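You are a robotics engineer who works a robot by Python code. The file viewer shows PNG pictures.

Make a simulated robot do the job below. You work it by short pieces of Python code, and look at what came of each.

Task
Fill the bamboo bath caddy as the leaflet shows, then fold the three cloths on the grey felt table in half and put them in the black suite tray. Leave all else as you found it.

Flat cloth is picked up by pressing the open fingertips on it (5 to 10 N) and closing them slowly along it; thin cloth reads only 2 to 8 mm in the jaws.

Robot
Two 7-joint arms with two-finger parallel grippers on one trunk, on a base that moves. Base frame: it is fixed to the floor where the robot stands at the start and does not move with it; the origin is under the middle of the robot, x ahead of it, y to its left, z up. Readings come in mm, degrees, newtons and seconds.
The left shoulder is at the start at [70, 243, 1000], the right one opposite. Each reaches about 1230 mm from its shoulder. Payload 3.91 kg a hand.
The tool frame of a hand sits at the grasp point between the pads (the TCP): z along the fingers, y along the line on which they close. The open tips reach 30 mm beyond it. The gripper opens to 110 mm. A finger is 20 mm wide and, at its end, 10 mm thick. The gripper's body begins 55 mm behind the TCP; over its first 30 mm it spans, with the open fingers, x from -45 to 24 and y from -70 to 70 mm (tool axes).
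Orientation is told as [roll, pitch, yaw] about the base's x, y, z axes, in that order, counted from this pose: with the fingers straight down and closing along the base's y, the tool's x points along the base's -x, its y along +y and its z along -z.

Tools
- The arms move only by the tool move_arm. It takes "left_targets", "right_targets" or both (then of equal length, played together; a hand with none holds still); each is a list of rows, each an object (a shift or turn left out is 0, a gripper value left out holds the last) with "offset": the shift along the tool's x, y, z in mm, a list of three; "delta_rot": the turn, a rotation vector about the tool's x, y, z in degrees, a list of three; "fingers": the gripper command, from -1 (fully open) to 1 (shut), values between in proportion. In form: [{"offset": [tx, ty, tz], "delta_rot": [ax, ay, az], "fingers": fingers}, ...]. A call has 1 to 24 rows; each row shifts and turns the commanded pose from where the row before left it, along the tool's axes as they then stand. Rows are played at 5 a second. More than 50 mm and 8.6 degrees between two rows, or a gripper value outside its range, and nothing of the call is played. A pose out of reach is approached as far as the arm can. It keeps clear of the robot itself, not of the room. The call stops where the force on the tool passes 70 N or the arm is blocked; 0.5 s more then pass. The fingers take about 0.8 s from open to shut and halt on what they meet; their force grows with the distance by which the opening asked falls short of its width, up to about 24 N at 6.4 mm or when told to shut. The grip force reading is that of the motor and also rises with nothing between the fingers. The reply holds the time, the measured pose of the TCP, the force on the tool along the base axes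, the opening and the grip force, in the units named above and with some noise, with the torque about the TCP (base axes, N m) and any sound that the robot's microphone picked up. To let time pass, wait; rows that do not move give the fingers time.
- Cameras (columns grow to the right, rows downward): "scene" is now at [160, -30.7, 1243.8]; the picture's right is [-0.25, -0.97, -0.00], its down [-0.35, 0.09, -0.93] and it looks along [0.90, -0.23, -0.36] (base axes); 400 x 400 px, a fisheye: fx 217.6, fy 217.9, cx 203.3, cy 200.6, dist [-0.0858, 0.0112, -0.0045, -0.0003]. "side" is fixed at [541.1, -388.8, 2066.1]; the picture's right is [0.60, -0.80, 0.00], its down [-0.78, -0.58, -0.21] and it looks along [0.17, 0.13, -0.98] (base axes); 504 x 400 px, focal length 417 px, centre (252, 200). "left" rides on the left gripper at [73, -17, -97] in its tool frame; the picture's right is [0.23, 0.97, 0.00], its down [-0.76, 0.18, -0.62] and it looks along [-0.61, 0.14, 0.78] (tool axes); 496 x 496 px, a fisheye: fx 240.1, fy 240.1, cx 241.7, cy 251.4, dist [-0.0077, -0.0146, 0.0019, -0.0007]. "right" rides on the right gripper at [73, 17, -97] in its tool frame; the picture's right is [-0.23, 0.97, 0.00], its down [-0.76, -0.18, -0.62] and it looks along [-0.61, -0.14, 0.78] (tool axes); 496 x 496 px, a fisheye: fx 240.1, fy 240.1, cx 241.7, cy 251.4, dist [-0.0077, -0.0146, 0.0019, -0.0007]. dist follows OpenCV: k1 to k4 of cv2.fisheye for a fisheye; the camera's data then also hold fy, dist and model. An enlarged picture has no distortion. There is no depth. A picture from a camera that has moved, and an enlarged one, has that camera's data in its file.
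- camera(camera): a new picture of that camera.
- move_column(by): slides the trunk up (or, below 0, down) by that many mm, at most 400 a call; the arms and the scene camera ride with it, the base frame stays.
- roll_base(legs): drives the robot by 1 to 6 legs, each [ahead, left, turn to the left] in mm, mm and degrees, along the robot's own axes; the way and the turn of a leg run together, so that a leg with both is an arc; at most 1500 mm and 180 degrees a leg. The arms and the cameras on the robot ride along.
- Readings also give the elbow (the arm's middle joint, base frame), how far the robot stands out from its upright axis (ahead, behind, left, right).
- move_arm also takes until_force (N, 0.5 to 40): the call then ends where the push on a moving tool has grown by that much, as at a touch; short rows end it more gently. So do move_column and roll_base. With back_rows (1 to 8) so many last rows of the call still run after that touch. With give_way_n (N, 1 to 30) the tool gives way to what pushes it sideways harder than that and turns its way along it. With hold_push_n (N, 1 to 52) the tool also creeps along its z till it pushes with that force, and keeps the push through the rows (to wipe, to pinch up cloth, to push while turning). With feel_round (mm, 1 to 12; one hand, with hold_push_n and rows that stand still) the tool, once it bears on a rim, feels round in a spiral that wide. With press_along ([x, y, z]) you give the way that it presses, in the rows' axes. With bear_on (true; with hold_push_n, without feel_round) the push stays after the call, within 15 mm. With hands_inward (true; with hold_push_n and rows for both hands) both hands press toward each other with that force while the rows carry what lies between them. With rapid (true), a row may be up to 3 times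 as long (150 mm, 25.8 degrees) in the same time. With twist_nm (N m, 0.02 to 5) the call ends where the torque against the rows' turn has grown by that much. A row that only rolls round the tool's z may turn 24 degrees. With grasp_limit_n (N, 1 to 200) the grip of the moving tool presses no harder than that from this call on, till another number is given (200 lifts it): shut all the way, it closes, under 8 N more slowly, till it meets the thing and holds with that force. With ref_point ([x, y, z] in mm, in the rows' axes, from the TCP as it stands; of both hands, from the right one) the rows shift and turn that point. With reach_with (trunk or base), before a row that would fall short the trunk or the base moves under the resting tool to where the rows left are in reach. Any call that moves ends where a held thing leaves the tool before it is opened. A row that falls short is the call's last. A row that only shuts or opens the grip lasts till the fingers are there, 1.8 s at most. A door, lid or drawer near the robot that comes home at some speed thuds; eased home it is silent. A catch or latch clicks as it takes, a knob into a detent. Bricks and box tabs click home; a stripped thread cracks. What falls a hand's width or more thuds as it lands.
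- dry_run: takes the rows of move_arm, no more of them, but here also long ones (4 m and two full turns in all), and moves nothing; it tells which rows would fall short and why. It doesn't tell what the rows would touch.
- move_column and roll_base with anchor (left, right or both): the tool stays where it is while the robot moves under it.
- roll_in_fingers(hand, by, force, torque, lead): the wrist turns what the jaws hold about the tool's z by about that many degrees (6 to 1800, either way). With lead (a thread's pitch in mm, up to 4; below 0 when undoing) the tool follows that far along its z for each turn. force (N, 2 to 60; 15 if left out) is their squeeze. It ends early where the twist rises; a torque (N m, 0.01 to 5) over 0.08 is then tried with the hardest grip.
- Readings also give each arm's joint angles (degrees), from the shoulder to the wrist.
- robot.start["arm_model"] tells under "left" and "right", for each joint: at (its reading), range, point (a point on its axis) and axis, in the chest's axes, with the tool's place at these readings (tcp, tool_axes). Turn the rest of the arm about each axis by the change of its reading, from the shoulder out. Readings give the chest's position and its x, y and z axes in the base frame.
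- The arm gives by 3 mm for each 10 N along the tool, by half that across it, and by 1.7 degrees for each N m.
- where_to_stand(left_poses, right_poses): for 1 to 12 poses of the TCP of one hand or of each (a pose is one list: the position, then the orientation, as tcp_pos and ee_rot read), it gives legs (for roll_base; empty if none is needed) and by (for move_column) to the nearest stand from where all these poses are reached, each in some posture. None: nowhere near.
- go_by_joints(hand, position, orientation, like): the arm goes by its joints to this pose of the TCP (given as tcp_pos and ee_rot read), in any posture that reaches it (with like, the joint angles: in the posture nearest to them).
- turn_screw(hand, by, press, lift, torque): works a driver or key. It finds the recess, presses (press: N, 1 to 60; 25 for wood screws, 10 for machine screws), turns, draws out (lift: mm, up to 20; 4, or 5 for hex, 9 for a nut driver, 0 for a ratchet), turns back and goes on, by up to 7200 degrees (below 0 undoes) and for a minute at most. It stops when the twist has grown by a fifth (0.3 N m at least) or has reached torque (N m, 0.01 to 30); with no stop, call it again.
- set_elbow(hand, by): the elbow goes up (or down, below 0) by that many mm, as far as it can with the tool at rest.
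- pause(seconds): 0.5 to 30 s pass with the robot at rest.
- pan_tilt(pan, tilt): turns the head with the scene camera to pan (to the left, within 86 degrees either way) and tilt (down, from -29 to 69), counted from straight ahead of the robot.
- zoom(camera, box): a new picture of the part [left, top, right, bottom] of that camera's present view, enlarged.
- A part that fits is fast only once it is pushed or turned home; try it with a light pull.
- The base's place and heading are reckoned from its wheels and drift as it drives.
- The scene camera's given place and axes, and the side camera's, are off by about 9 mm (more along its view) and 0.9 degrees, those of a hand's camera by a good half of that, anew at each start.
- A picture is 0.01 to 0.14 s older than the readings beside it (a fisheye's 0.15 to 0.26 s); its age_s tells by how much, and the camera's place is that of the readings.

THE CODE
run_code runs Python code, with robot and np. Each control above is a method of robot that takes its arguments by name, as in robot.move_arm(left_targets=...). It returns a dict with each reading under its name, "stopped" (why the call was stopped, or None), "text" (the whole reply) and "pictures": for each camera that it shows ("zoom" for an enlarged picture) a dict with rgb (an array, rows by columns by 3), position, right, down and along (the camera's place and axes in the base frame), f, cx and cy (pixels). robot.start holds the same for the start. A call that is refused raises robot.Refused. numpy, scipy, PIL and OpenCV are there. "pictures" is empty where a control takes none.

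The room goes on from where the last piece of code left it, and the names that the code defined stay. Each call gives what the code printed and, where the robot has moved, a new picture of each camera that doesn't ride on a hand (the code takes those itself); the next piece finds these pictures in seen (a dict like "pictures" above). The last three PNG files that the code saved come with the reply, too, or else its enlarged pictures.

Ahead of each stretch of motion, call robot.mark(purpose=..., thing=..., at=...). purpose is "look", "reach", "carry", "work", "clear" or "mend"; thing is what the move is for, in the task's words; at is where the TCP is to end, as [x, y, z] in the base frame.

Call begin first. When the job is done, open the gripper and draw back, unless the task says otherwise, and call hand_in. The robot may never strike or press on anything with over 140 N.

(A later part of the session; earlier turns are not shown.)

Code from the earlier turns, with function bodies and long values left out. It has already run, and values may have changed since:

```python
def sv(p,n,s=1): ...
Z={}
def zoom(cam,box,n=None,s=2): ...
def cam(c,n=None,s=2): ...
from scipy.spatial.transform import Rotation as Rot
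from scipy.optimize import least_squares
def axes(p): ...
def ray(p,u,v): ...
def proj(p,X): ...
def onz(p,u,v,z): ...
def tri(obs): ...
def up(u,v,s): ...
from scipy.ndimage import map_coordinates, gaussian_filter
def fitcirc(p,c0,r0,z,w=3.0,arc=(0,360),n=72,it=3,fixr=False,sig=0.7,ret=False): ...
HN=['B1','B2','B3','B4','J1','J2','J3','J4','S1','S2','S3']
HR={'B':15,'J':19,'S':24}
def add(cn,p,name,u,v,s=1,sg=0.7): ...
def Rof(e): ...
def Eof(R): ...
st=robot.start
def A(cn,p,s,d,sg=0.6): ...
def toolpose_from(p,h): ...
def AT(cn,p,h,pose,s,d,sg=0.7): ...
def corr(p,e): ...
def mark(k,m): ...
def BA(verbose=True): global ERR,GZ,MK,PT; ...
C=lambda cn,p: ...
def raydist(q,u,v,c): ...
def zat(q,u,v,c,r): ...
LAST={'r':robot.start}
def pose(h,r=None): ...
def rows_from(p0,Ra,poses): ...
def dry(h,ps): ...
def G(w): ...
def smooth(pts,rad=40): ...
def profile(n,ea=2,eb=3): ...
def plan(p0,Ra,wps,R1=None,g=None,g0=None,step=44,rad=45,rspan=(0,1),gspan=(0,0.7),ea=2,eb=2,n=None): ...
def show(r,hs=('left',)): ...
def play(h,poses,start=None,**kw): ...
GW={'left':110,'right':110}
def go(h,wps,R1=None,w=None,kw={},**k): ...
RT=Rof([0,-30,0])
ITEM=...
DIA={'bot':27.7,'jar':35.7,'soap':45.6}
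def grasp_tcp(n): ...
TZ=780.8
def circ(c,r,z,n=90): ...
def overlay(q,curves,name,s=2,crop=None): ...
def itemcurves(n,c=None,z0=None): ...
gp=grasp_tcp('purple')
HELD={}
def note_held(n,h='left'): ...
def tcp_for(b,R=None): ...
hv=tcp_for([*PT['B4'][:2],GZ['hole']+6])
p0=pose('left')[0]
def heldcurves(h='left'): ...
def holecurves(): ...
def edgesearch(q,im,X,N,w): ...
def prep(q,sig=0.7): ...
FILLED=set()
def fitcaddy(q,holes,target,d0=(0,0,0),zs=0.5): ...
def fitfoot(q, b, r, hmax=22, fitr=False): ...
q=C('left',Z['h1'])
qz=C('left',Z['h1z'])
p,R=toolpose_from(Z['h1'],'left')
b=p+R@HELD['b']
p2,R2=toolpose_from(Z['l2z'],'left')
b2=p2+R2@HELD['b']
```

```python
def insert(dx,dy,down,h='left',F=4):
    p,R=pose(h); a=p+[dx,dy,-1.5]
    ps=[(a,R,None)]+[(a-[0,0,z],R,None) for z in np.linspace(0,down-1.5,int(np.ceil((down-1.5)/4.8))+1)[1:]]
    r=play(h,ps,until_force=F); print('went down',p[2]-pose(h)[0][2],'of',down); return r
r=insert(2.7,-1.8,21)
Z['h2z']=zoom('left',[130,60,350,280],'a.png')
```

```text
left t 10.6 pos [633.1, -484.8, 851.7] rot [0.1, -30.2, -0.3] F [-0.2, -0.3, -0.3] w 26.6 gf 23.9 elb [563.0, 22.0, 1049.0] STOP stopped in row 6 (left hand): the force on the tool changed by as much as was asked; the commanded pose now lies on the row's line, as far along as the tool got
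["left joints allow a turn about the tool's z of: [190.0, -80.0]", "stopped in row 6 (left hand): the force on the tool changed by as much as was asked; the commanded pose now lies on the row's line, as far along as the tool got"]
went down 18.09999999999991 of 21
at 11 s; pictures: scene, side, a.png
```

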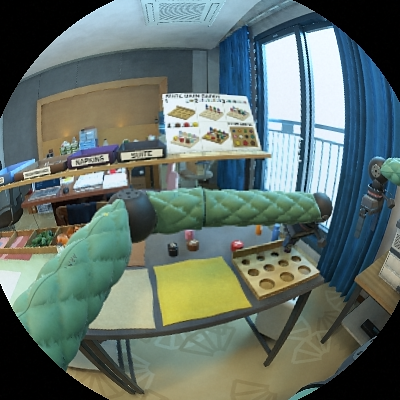

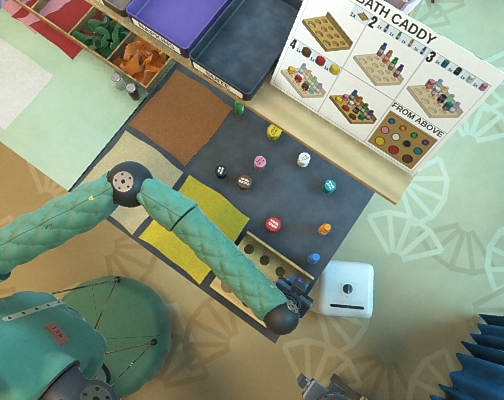

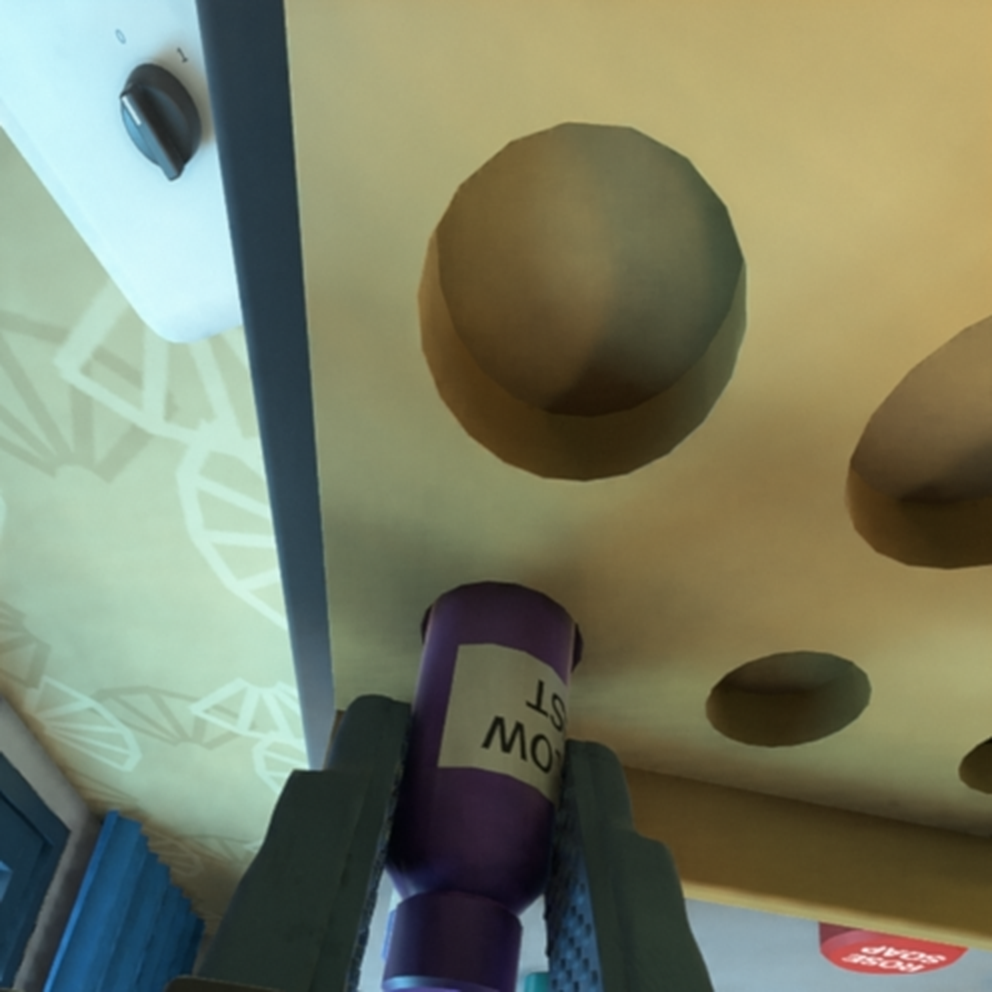

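```python
KF={'left':dict(p=pose('left')[0],R=Rof([0.1,-30.0,-0.36]),P=np.diag([.6,.6,.6,.0025,.0025,.0015])**2),
    'right':dict(p=np.array(st['right_tcp_pos']),R=Rof(st['right_ee_rot']),P=np.diag([.6,.6,.6,.004,.004,.004])**2)}
def skew(v): return np.array([[0,-v[2],v[1]],[v[2],0,-v[0]],[-v[1],v[0],0]])
def kf_update(h,pn,Rn,r,contact=False):
    k=KF[h]; F=np.eye(6); F[:3,3:]=-skew(pn-k['p']); P=F@k['P']@F.T+np.diag([.2,.2,.2,.0002,.0002,.0002])**2
    pm,Rm=pose(h,r)
    if r['stopped']:
        turned=np.linalg.norm(Rot.from_matrix(Rn@k['R'].T).as_rotvec())>0.02
        P[:3,:]=0;P[:,:3]=0;P[:3,:3]=np.eye(3)*.5
        if turned: Rn=Rm; P[3:,3:]=np.eye(3)*.005**2
        k.update(p=pm,R=Rn,P=P); return
    y=np.r_[pm-pn,Rot.from_matrix(Rm@Rn.T).as_rotvec()]
    if contact: k.update(p=pn,R=Rn,P=P); return
    if np.linalg.norm(y[:3])>6 or np.linalg.norm(y[3:])>0.03:
        print('big pose miss',y[:3],np.degrees(y[3:])); k.update(p=pm,R=Rm,P=np.diag([.8,.8,.8,.005,.005,.005])**2); return
    K=P@np.linalg.inv(P+np.diag([.6,.6,.6,.0045,.0045,.0045])**2); d=K@y
    k.update(p=pn+d[:3],R=Rot.from_rotvec(d[3:]).as_matrix()@Rn,P=(np.eye(6)-K)@P)
def cpose(h): return KF[h]['p'].copy(),KF[h]['R'].copy()
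def show(r,hs=('left',)):
    for h in hs: print(h,'t',r['time_s'],'pos',r[h+'_tcp_pos'],'rot',r[h+'_ee_rot'],'F',r[h+'_ft_force'],'w',r[h+'_width'],'gf',r[h+'_grasp_force'],'elb',r[h+'_elbow'])
    ex=[l for l in r['text'].split('\n') if not l.startswith(('left_','right_','left joints','right joints','time_s','trunk t','robot x','stands','chest','head p'))]
    if ex: print(ex)
def play(h,poses,contact=False,**kw):
    while poses:
        ch,poses=poses[:24],poses[24:]
        r=robot.move_arm(**{h+'_targets':rows_from(*cpose(h),ch)},**kw); LAST['r']=r
        kf_update(h,np.array(ch[-1][0],float),ch[-1][1],r,contact)
        if r['stopped']: break
    show(r,(h,)); return r
def go(h,wps,R1=None,w=None,kw={},pre=[],post=[],**k):
    p0,Ra=cpose(h); ps=plan(p0,Ra,wps,R1,None if w is None else G(w),G(GW[h]),**k)
    if w is not None: GW[h]=w
    return play(h,pre+ps+post,**kw)
def insert(dx,dy,down,h='left',F=4):
    p,R=cpose(h); z0=pose(h)[0][2]; a=p+[dx,dy,-1.5]
    ps=[(a,R,None)]+[(a-[0,0,z],R,None) for z in np.linspace(0,down-1.5,int(np.ceil((down-1.5)/4.8))+1)[1:]]
    r=play(h,ps,until_force=F,contact=True); print('went down',z0-pose(h)[0][2],'of',down); return r
def release(w,h='left'):
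    robot.mark(purpose='clear',thing=NAME[HELD['n']],at=cpose(h)[0].tolist())
    r=play(h,[(*cpose(h),G(w))],contact=True); GW[h]=w; FILLED.add(ITEM[HELD['n']][1]); return r
NAME=dict(purple='purple bottle',green='green bottle',orange='orange bottle',blue='blue bottle',teal='teal jar',mud='black jar',white='white jar',pink='pink jar',cocoa='brown soap',rose='red soap',lemon='yellow soap')
TZ=780.8
release(42)
gp=grasp_tcp('green'); p0=cpose('left')[0]
robot.mark(purpose='reach',thing=NAME['green'],at=gp.tolist())
r=go('left',[p0+[-25,0,68],[860,-30,905],gp+[-50,0,24]],RT,w=52,gspan=(0.2,0.6))
Z['g1']=cam('left'); Z['g1z']=zoom('left',[130,110,350,330])
overlay(C('left',Z['g1z']),itemcurves('green'),'a.png')
print(fitfoot(C('left',Z['g1z']),np.array([*PT['green'][:2],TZ]),13.85,hmax=45,fitr=True))
zoom('scene',[228,205,328,305],'b.png',2);
```

```text
left t 11.2 pos [633.4, -484.5, 851.9] rot [0.2, -30.1, -0.3] F [-0.2, -0.1, 0.0] w 41.6 gf 0.2 elb [563.0, 22.0, 1049.0]
left t 15.2 pos [925.6, -8.9, 868.0] rot [0.0, -30.1, 0.0] F [-0.4, -0.1, -0.2] w 51.8 gf 0.1 elb [577.0, 431.0, 1035.0]
(array([-0.567, -0.713, -0.504]), 0.16855268908386822, 33, 28)
at 15 s; pictures: scene, side, a.png, b.png
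```

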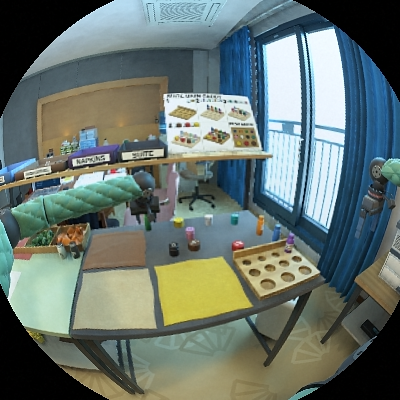

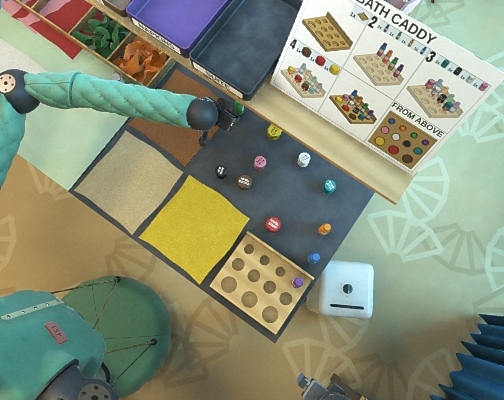

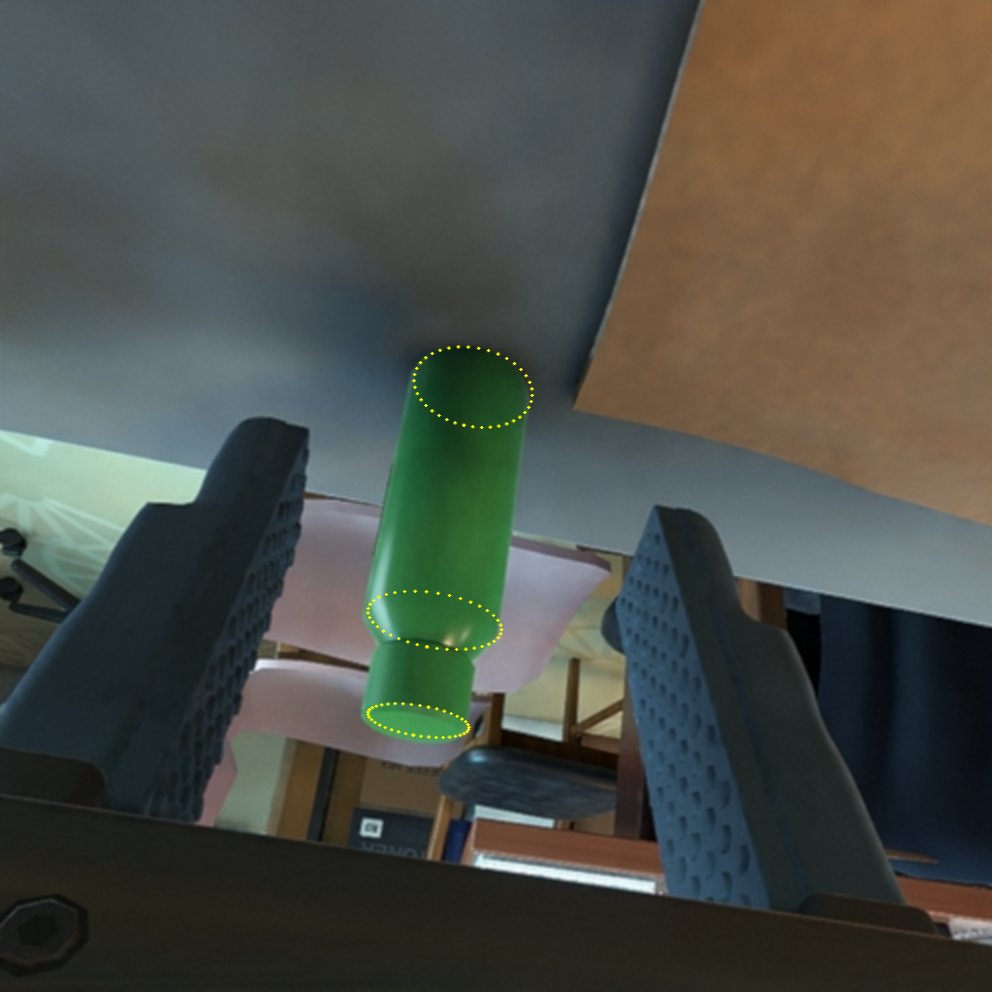

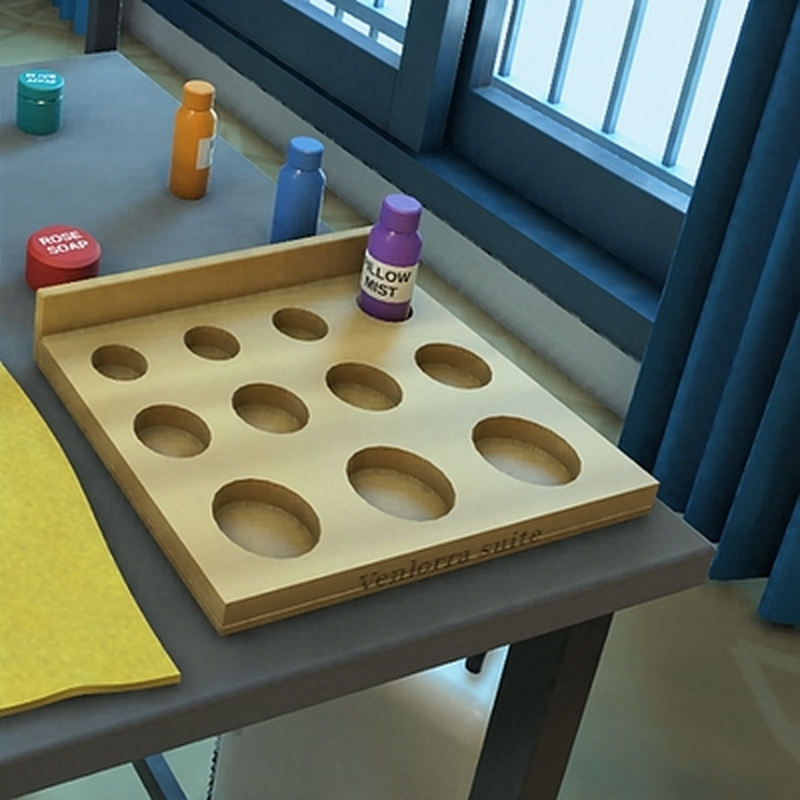

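```python
def grip(n,h='left'):
    w=DIA[ITEM[n][0]]-8; r=play(h,[(*cpose(h),G(w))]); GW[h]=w
    p,R=cpose(h); b=np.array([PT[n][0],p[1],TZ]); HELD.update(n=n,b=R.T@(b-p),R=R); HELD['b'][1]=0
    assert abs(r[h+'_width']-DIA[ITEM[n][0]]+1.5)<3, 'width'
CADD=np.array([0,-0.2,-0.8])
def hover_pose(n,R): return tcp_for(np.array([*PT[ITEM[n][1]][:2],GZ['hole']+6])+CADD,R)
def measure(n,h='left',box=[130,60,350,280]):
    k=ITEM[n][1]; q=C(h,cam(h)); qz=C(h,zoom(h,box)); p,R=toolpose_from(robot.camera(camera=h)['pictures'][h],h)
    free=[j for j in HN if j not in FILLED and j!=k and np.linalg.norm(PT[j]-PT[k])<135]
    b=p+R@HELD['b']; r=DIA[ITEM[n][0]]/2; hm={'bot':22,'jar':14,'soap':10}[ITEM[n][0]]
    f=fitfoot(qz,b,r,hmax=hm,fitr=True); c1=fitcaddy(q,free+[k],k,CADD); c2=fitcaddy(qz,[k],k,CADD*[1,1,0],zs=0.01)
    print('foot',b,f); print('caddy',c1,'own rim (z=0)',c2)
    hole=np.array([*PT[k][:2],GZ['hole']])+c1[0]; foot=b+[f[0][0],f[0][1],0]
    overlay(qz,[(circ(foot,r+f[0][2],foot[2],50),(255,255,0))]+[(circ(PT[j]+c1[0],HR[j[0]]+.3,hole[2],50),(255,0,0)) for j in free+[k]],'a.png')
    print('hole - foot',hole-foot); return hole-foot
PT['green'][:2]+=[-0.3,-0.6]
gp=grasp_tcp('green')
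go('left',[gp+[-15,0,10],gp],RT,step=22,ea=1,eb=2)
grip('green')
hv=hover_pose('green',RT); p0=cpose('left')[0]
robot.mark(purpose='carry',thing=NAME['green'],at=(hv-[0,0,18]).tolist())
go('left',[p0+[-8,0,14],p0+[-90,-40,62],[hv[0]+5,hv[1]+10,912],hv],RT,rad=50)
d=measure('green')
```

```text
left t 16.5 pos [975.3, -10.3, 843.1] rot [0.0, -30.1, 0.0] F [-0.1, -0.1, -0.2] w 51.8 gf 0.0 elb [587.0, 405.0, 1021.0]
left t 17.8 pos [975.6, -10.9, 843.5] rot [0.1, -30.0, -0.1] F [-0.3, -0.1, -0.3] w 26.6 gf 23.7 elb [587.0, 404.0, 1021.0]
left t 21.5 pos [630.2, -426.7, 869.0] rot [0.0, -30.1, -0.1] F [-0.3, 0.2, -0.5] w 26.6 gf 23.6 elb [583.0, 78.0, 1057.0]
foot [ 639.025 -426.522  806.518] (array([ 0.854, -0.097,  0.304]), 0.10652397303488392, 36, 28)
caddy (array([-0.197, -0.392, -0.447]), 0.16526682921651492, 417) own rim (z=0) (array([-0.489, -0.41 , -0.   ]), 0.040183046196037964, 44)
hole - foot [-0.615 -0.213 -5.042]
at 21 s; pictures: scene, side, a.png
```

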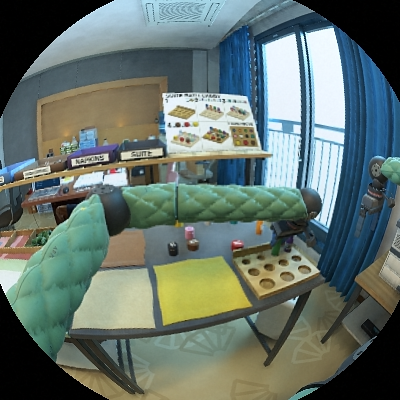

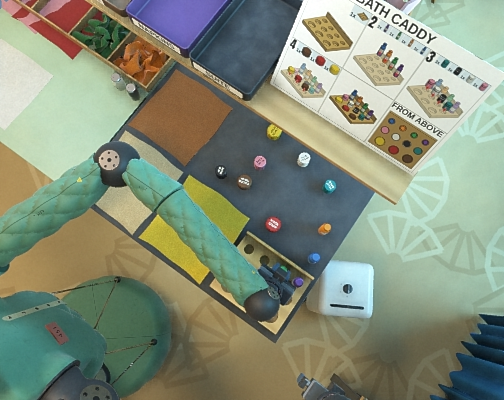

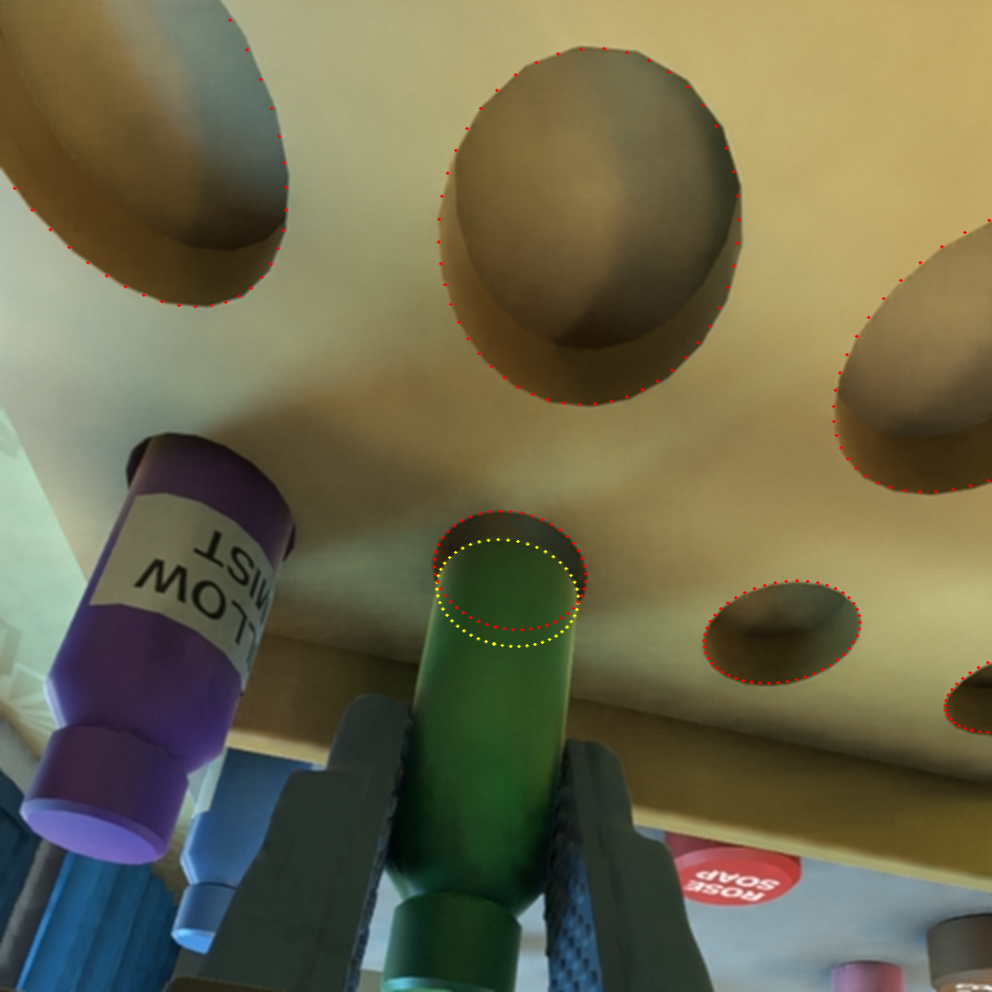

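```python
def grasp_tcp(n,t=30):
    R=Rof([0,-t,0]); s,c=np.sin(np.radians(t)),np.cos(np.radians(t)); k=ITEM[n][0]
    z={'bot':828-12*c,'jar':800.5+10*s,'soap':797.0+10*s}[k]
    return np.array([PT[n][0]+12*s,PT[n][1],z])-30*R[:,2]
def seat(n,d,w):
    z0=pose('left')[0][2]; r=insert(d[0],d[1],-d[2]+15.0); dn=z0-pose('left')[0][2]
    assert dn>-d[2]+10, 'not down'
    release(w)
seat('green',[-0.4,-0.2,-5.0],42)
R15=Rof([0,-15,0]); gp=grasp_tcp('orange',15); p0=cpose('left')[0]
robot.mark(purpose='reach',thing=NAME['orange'],at=gp.tolist())
go('left',[p0+[-10,0,75],gp+[-18,0,80],gp],R15,w=52,gspan=(0.3,0.6),eb=3,step=40)
grip('orange')
hv=hover_pose('orange',R15); p0=cpose('left')[0]
robot.mark(purpose='carry',thing=NAME['orange'],at=(hv-[0,0,18]).tolist())
go('left',[p0+[-5,8,68],[hv[0]+30,hv[1]+10,914],[hv[0],hv[1],905],hv],R15,rad=45,step=40)
d=measure('orange')
```

```text
left t 23.3 pos [630.6, -426.3, 851.6] rot [0.1, -30.1, -0.1] F [-0.3, -0.2, -0.3] w 26.6 gf 23.9 elb [584.0, 78.0, 1046.0]
["stopped in row 5 (left hand): the force on the tool changed by as much as was asked; the commanded pose now lies on the row's line, as far along as the tool got"]
went down 17.399999999999977 of 20.0
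left t 23.8 pos [629.6, -426.8, 851.8] rot [0.1, -30.0, -0.1] F [-0.3, -0.2, -0.2] w 41.6 gf 0.0 elb [584.0, 77.0, 1046.0]
left t 26.5 pos [817.2, -460.1, 845.8] rot [0.1, -15.3, 0.1] F [0.0, -0.2, -0.1] w 51.8 gf 0.1 elb [556.0, 4.0, 1020.0]
left t 27.7 pos [816.9, -459.4, 845.1] rot [0.2, -15.1, 0.1] F [0.0, 0.0, -0.3] w 26.9 gf 23.7 elb [556.0, 4.0, 1019.0]
left t 30.1 pos [631.6, -368.2, 872.8] rot [0.1, -15.2, 0.0] F [0.0, -0.1, 2.2] w 26.6 gf 23.1 elb [601.0, 137.0, 1032.1]
foot [ 636.739 -368.01   808.354] (array([1.431, 0.432, 0.694]), 0.5158816545105847, 21, 23)
caddy (array([ 0.43 , -0.206, -0.738]), 0.13711966239270623, 378) own rim (z=0) (array([ 0.287, -0.225, -0.   ]), 0.05032412817827314, 44)
hole - foot [ 0.055 -1.06  -7.169]
at 30 s; pictures: scene, side, a.png
```

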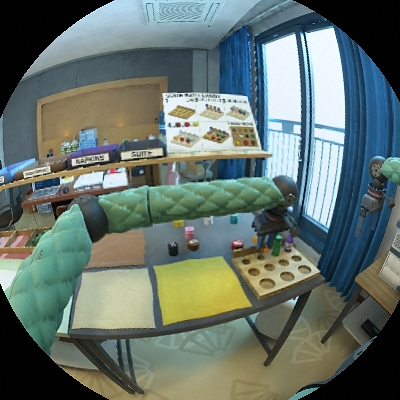

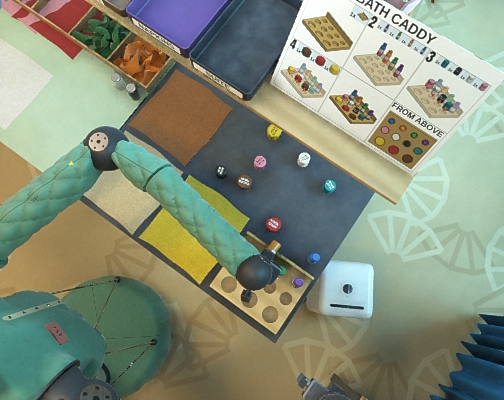

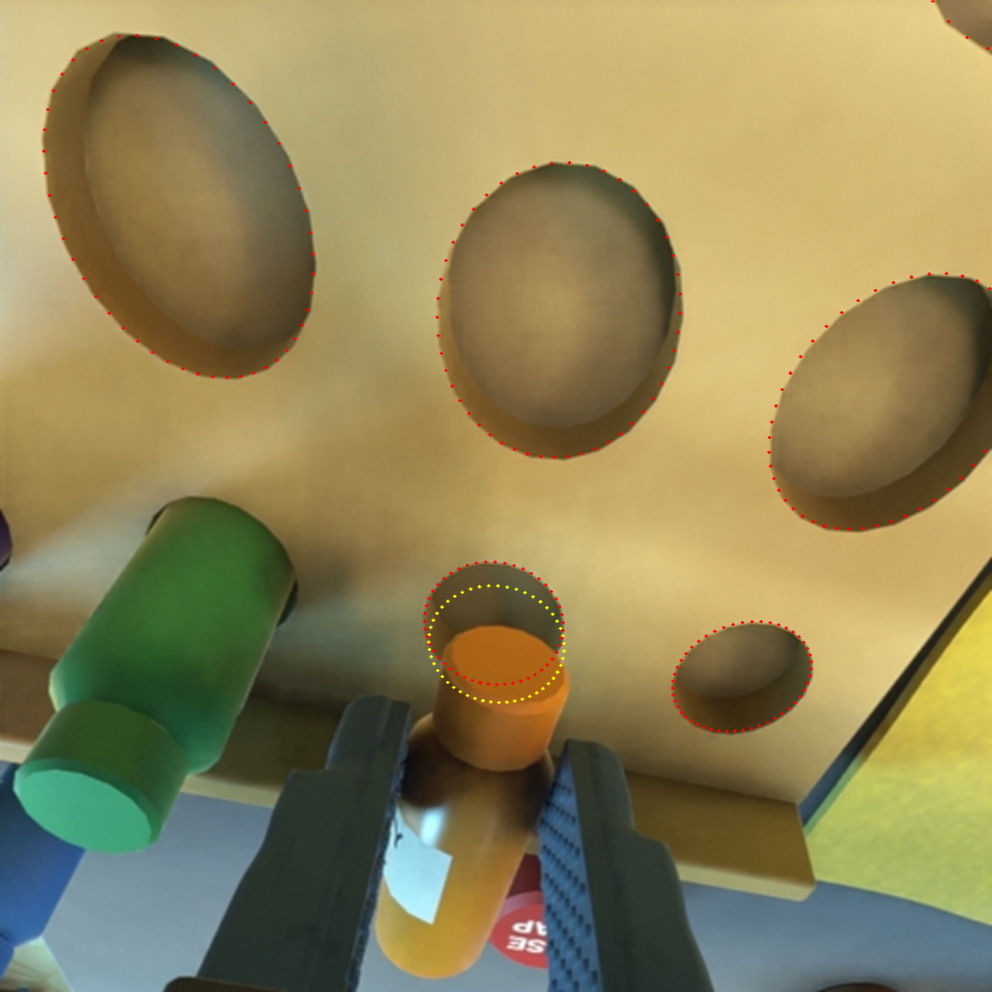

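```python
Z['m1']=zoom('scene',[232,205,302,275],'a.png',2.5)
Z['m2']=zoom('side',[235,215,335,295],'b.png',2)
Z['m3']=zoom('left',[150,150,330,330],'c.png',2)
print(LAST['r']['text'])
```

```text
time_s: 30.1
left_tcp_pos: [631.6, -368.2, 872.8]
left_ee_rot: [0.1, -15.2, 0.0]
left_ft_force: [0.0, -0.1, 2.2]
left_moment: [0.0, -0.07, 0.0]
left_width: 26.6
left_grasp_force: 23.1
left_joint angles: [93.3, -7.3, -86.2, 89.7, 77.7, -94.9, 96.1]
left_elbow: [601.0, 137.0, 1032.1]
right_tcp_pos: [445.7, -680.4, 961.6]
right_ee_rot: [0.2, 0.1, -0.2]
right_ft_force: [0.0, -0.2, 0.1]
right_moment: [0.03, 0.01, -0.01]
right_width: 110.1
right_grasp_force: 0.0
right_joint angles: [32.0, 123.4, -35.8, 119.4, 114.9, -77.3, 7.8]
right_elbow: [-52.0, -706.0, 1252.0]
left joints allow a turn about the tool's z of: [260.0, -80.0]
trunk travel left (down, up): [-444.0, 496.0]
robot x, y, heading: [-0.9, -2.5, 0.1]
stands out: [680.0, 270.0, 310.0, 800.0]
chest position: [6.5, -6.1, 997.8]
chest axes: [[1.0, 0.0004, -0.0065], [-0.0003, 1.0, 0.0062], [0.0065, -0.0062, 1.0]]
head pan, tilt: [-14.5, 20.9]
at 30 s; pictures: a.png, b.png, c.png
```

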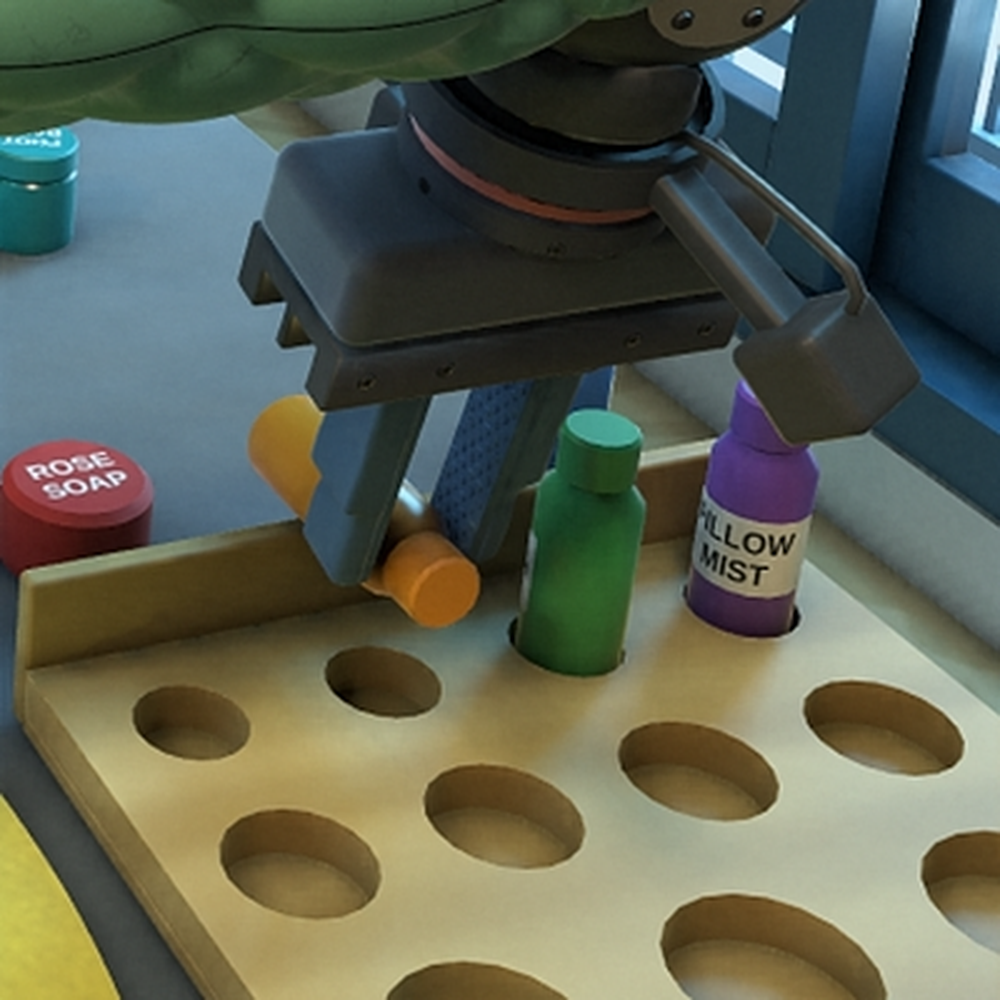

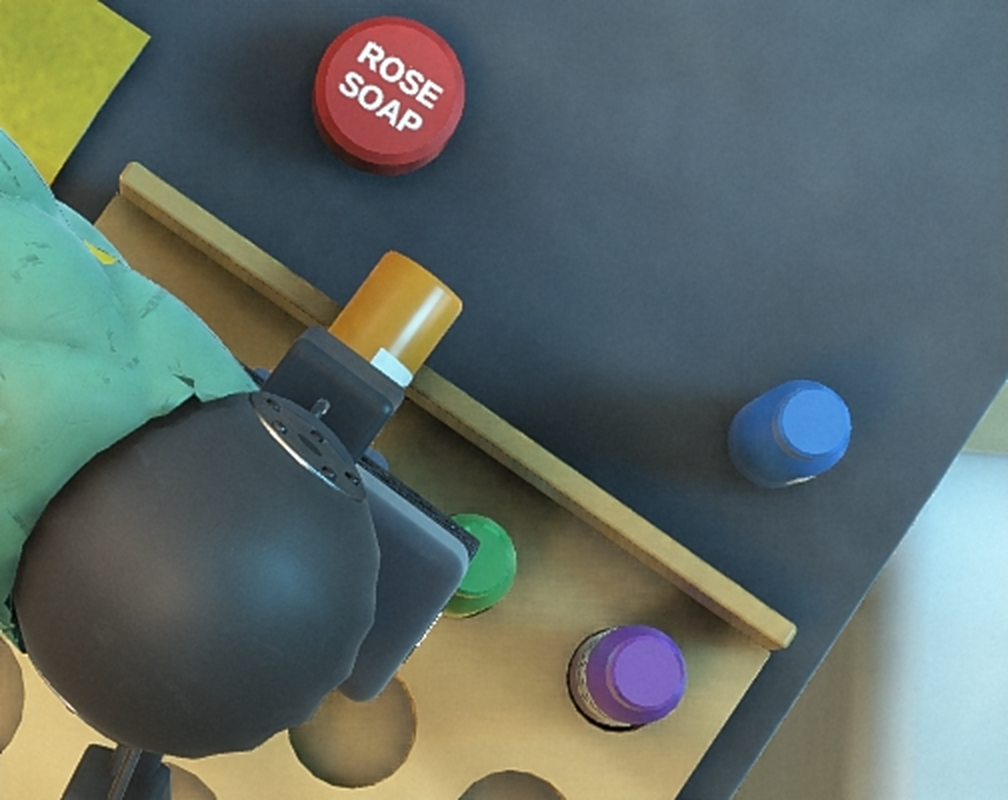

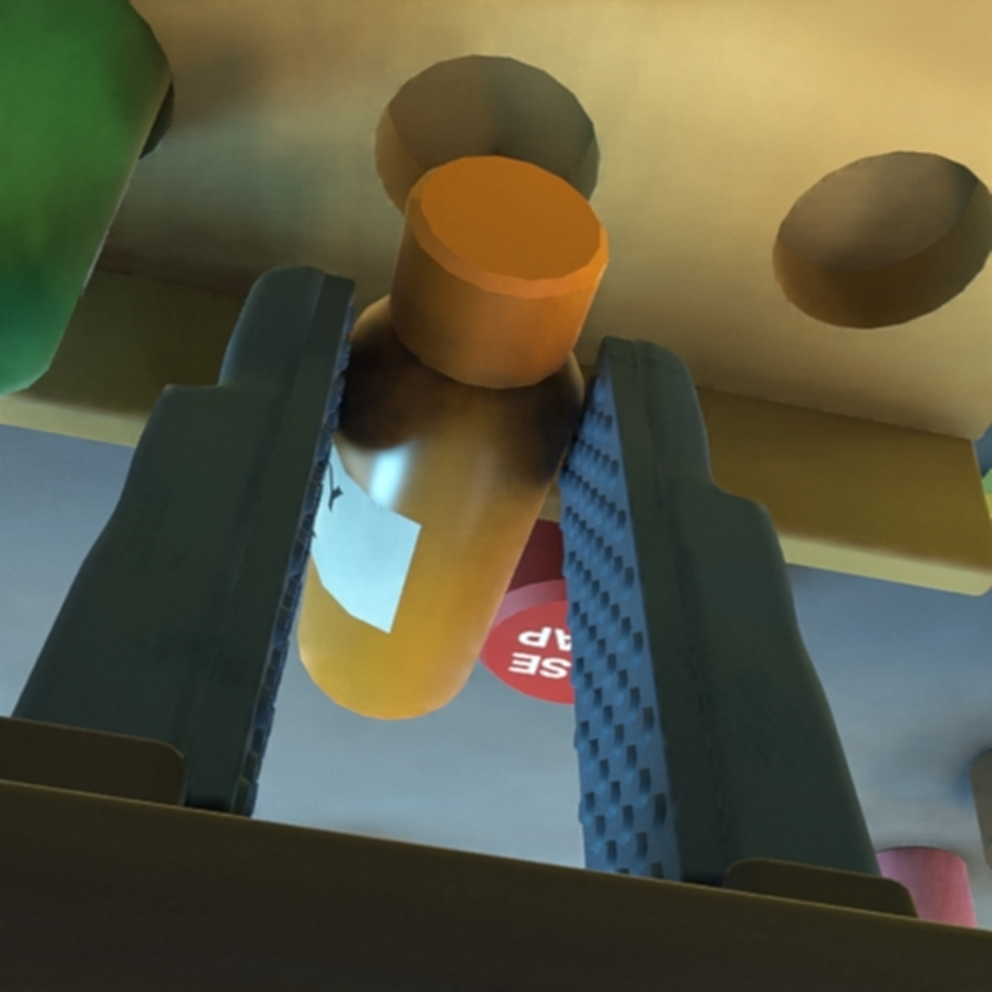

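```python
q1=C('scene',Z['m1']);q2=C('side',Z['m2']);q3=C('left',Z['m3'])
cap,res=tri([(q1,*up(447,591,2.5)),(q3,*up(505,222,2))]); print('cap',cap,res)
print('blue',onz(q2,*up(813,418,2),GZ['bot']),PT['blue'],'rose',onz(q2,*up(390,90,2),GZ['soap']),PT['rose'])
print('purple top',tri([(q2,*up(645,672,2))]+[(C('scene',Z['m1']),*up(772,385,2.5))]),'green top',onz(q1,*up(601,428,2.5),869))
for z in (835,840,845,850,855): f=onz(q2,*up(427,278,2),z); print(z,f,np.linalg.norm(f-cap))
print('wall',[onz(q2,*up(u,v,2),827.5) for u,v in [(120,180),(134,163),(782,648),(796,628)]])
p,R=cpose('left')
def botcurves(foot,ax):
    ax=ax/np.linalg.norm(ax); u=np.cross(ax,[0,1,0]); u/=np.linalg.norm(u); v=np.cross(ax,u); a=np.linspace(0,2*np.pi,40)[:,None]
    return [(foot+ax*z+r*(np.cos(a)*u+np.sin(a)*v),(0,255,255)) for z,r in [(0,13.85),(58,13.85),(66,10.6),(80.5,10.6),(82,9)]]
for ang in (2,):
    ax=np.array([-np.cos(np.radians(ang)),0,-np.sin(np.radians(ang))]); foot=cap-82*ax; print(foot,'tool',R.T@(foot-p),R.T@(cap-p))
    overlay(q1,botcurves(foot,ax),'a.png',2.5); overlay(q3,botcurves(foot,ax),'b.png',2);overlay(q2,botcurves(foot,ax),'c.png',2)
```

```text
cap [ 614.153 -368.61   847.095] [0.3, 0.3]
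blue [ 730.326 -481.946  862.944] [ 729.901 -483.288  862.93 ] rose [ 742.686 -325.249  809.258] [ 743.345 -324.649  809.252]
purple top (array([ 642.261, -483.611,  873.233]), [0.6, 0.6]) green top [ 642.026 -429.5    869.   ]
835 [ 699.672 -368.654  835.   ] 86.3695311214205
840 [ 699.033 -368.726  840.   ] 85.17558909074978
845 [ 698.394 -368.797  845.   ] 84.26679509742188
850 [ 697.755 -368.869  850.   ] 83.65244313968334
855 [ 697.116 -368.94   855.   ] 83.33904510310533
wall [array([ 669.054, -277.445,  827.5  ]), array([ 675.683, -277.714,  827.5  ]), array([ 675.423, -515.984,  827.5  ]), array([ 682.617, -515.954,  827.5  ])]
[ 696.103 -368.61   849.957] tool [-55.854  -0.129  37.931] [24.048 -0.125 19.498]
at 30 s; pictures: a.png, b.png, c.png
```

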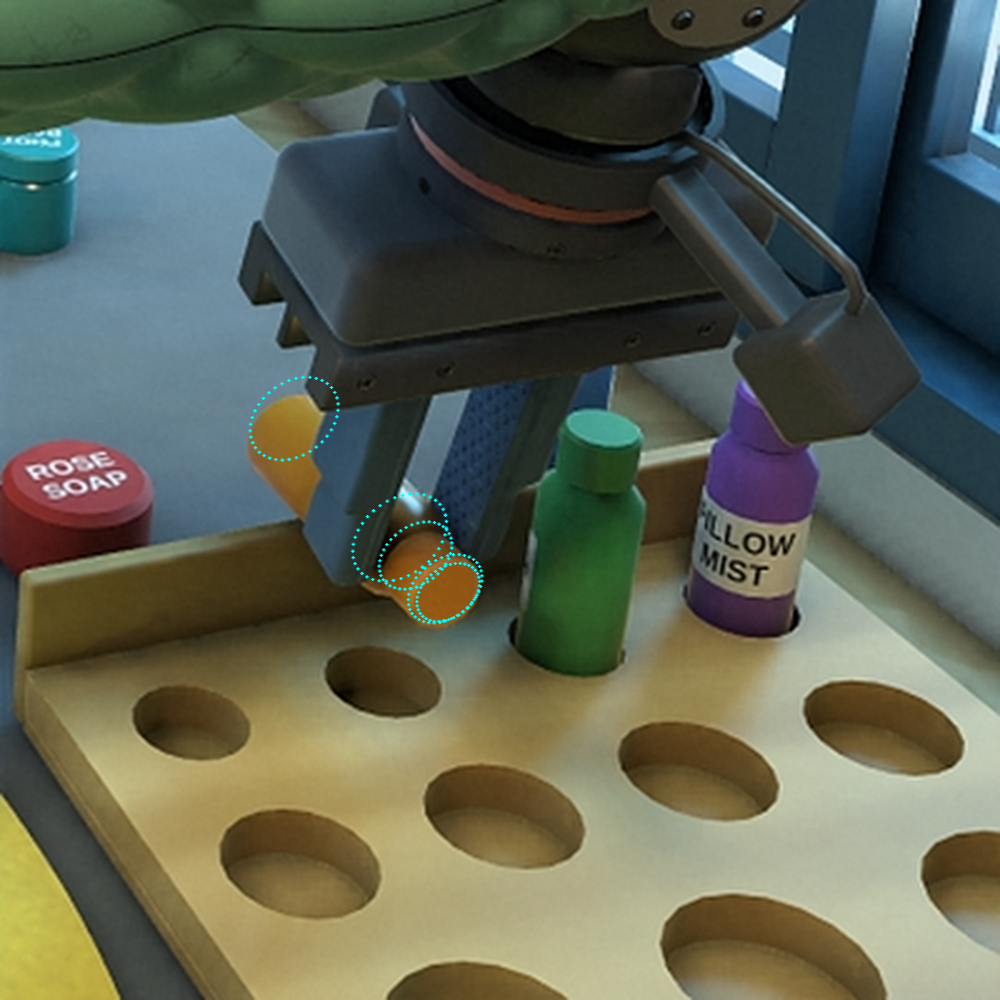

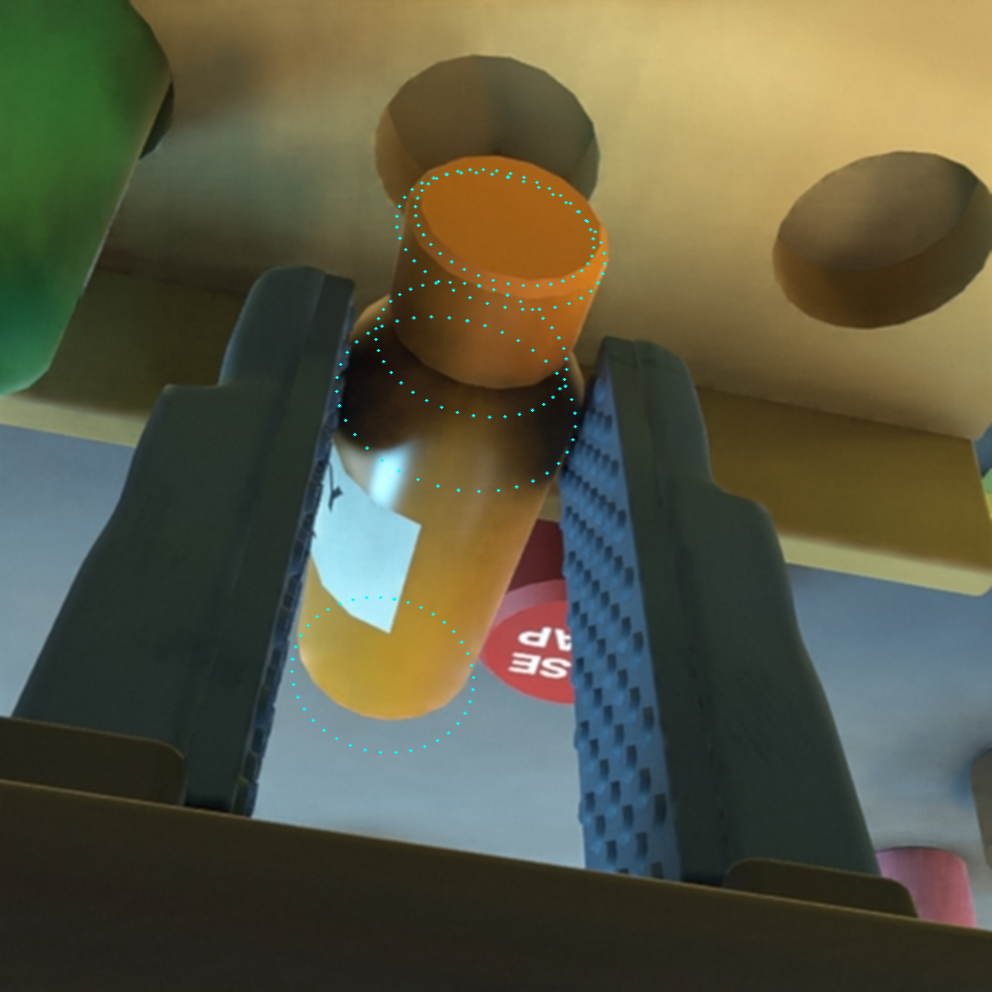

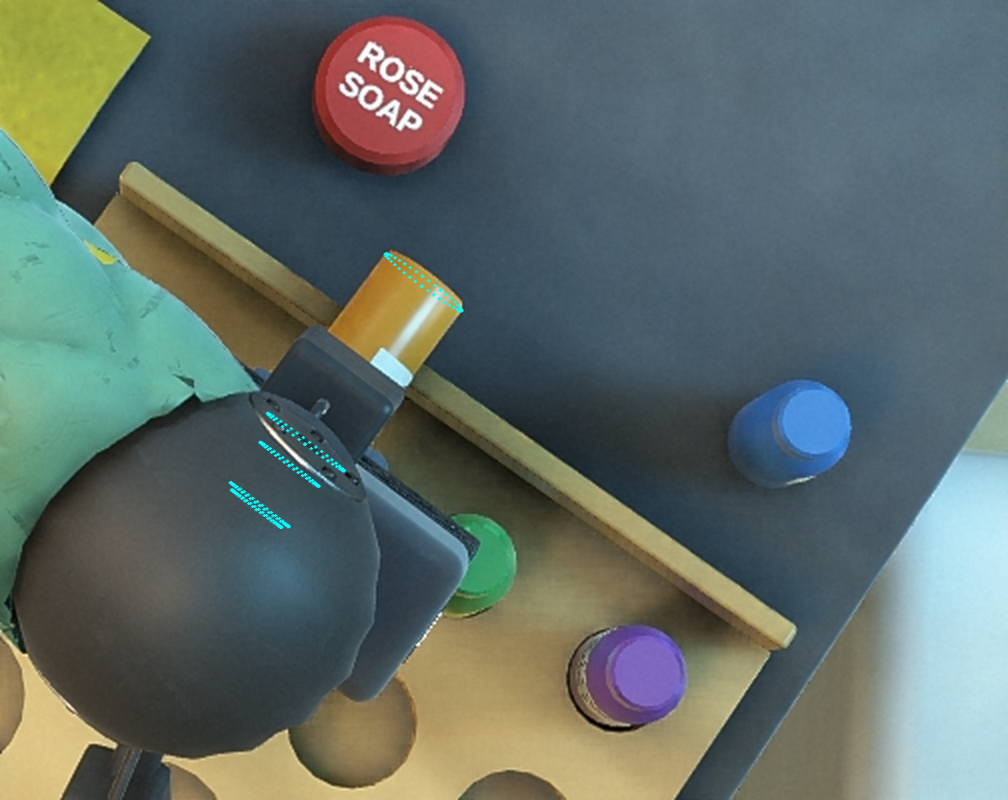

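```python
def fitbottle(views,x0):
    # views: (camera, picture scale, {'cap':(u,v)} , silhouette clicks)
    pass
p,R=cpose('left')
foot=np.array([697.0,-368.6,843.2]); ax=(cap-foot)/np.linalg.norm(cap-foot)
overlay(q3,botcurves(foot,ax),'b.png',2); overlay(q1,botcurves(foot,ax),'a.png',2.5)
ft=R.T@(foot-p); at=R.T@ax; ang=np.degrees(np.arctan2(at[0],-at[2])); print(ft,at,ang)
gt=ft+55*at; g0=p+R@gt; print('grip pt',gt,g0)
RU=Rof([0,ang,0]); print(RU@at)
hole=np.array([*PT['B2'][:2],GZ['hole']])+[0.3,-0.2,-0.7]
gh=hole+[0,0,55+9]
pl=[]
for u in profile(15,2,2):
    f=np.clip((u-0.12)/0.78,0,1); f=0.5*f+0.5*(f*f*(3-2*f))
    Rr=Rof([0,-15+(ang+15)*f,0]); z=np.interp(u,[0,0.25,0.4,0.78,1],[g0[2],882,892,892,gh[2]])
    g=np.array([*(g0[:2]+(gh[:2]-g0[:2])*u),z]); pl.append((g-Rr@gt,Rr,None))
    ftp=g+Rr@(ft-gt); print(round(u,2),(g-Rr@gt).round(0),Eof(Rr).round(0),'foot',ftp.round(0))
rows=rows_from(p,R,pl); print([round(np.linalg.norm(r_['delta_rot']),1) for r_ in rows])
print(robot.dry_run(left_targets=rows)['text'])
```

```text
[-54.972  -0.121  44.691] [ 0.953 -0.    -0.304] 72.31710608726256
grip pt [-2.571 -0.124 27.984] [ 642.061 -368.607  845.783]
[ 0. -0.  1.]
0.02 [ 632. -368.  875.] [  0. -15.   0.] foot [ 697. -369.  846.]
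0.07 [ 632. -368.  883.] [  0. -15.   0.] foot [ 697. -369.  854.]
0.15 [ 633. -368.  894.] [  0. -13.   0.] foot [ 696. -369.  863.]
0.23 [ 635. -368.  907.] [ 0. -7.  0.] foot [ 695. -369.  868.]
0.31 [ 639. -368.  914.] [0. 2. 0.] foot [ 693. -369.  867.]
0.39 [ 644. -368.  919.] [ 0. 12.  0.] foot [ 688. -369.  864.]
0.46 [ 648. -368.  919.] [ 0. 22.  0.] foot [ 682. -369.  857.]
0.54 [ 653. -368.  917.] [ 0. 33.  0.] foot [ 675. -369.  849.]
0.62 [ 657. -368.  914.] [ 0. 44.  0.] foot [ 666. -369.  844.]
0.7 [ 660. -369.  911.] [ 0. 54.  0.] foot [ 657. -369.  840.]
0.78 [ 663. -369.  907.] [ 0. 63.  0.] foot [ 648. -369.  838.]
0.86 [ 664. -369.  895.] [ 0. 69.  0.] foot [ 641. -369.  828.]
0.93 [ 664. -369.  884.] [ 0. 72.  0.] foot [ 638. -369.  818.]
0.98 [ 664. -369.  878.] [ 0. 72.  0.] foot [ 638. -369.  812.]
1.0 [ 664. -369.  876.] [ 0. 72.  0.] foot [ 638. -369.  810.]
[np.float64(0.0), np.float64(0.0), np.float64(1.9), np.float64(6.5), np.float64(8.4), np.float64(9.8), np.float64(10.6), np.float64(10.9), np.float64(10.7), np.float64(10.0), np.float64(8.7), np.float64(6.9), np.float64(2.9), np.float64(0.0), np.float64(0.0)]
every row is in reach
at 30 s; pictures: scene, side, b.png, a.png
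```

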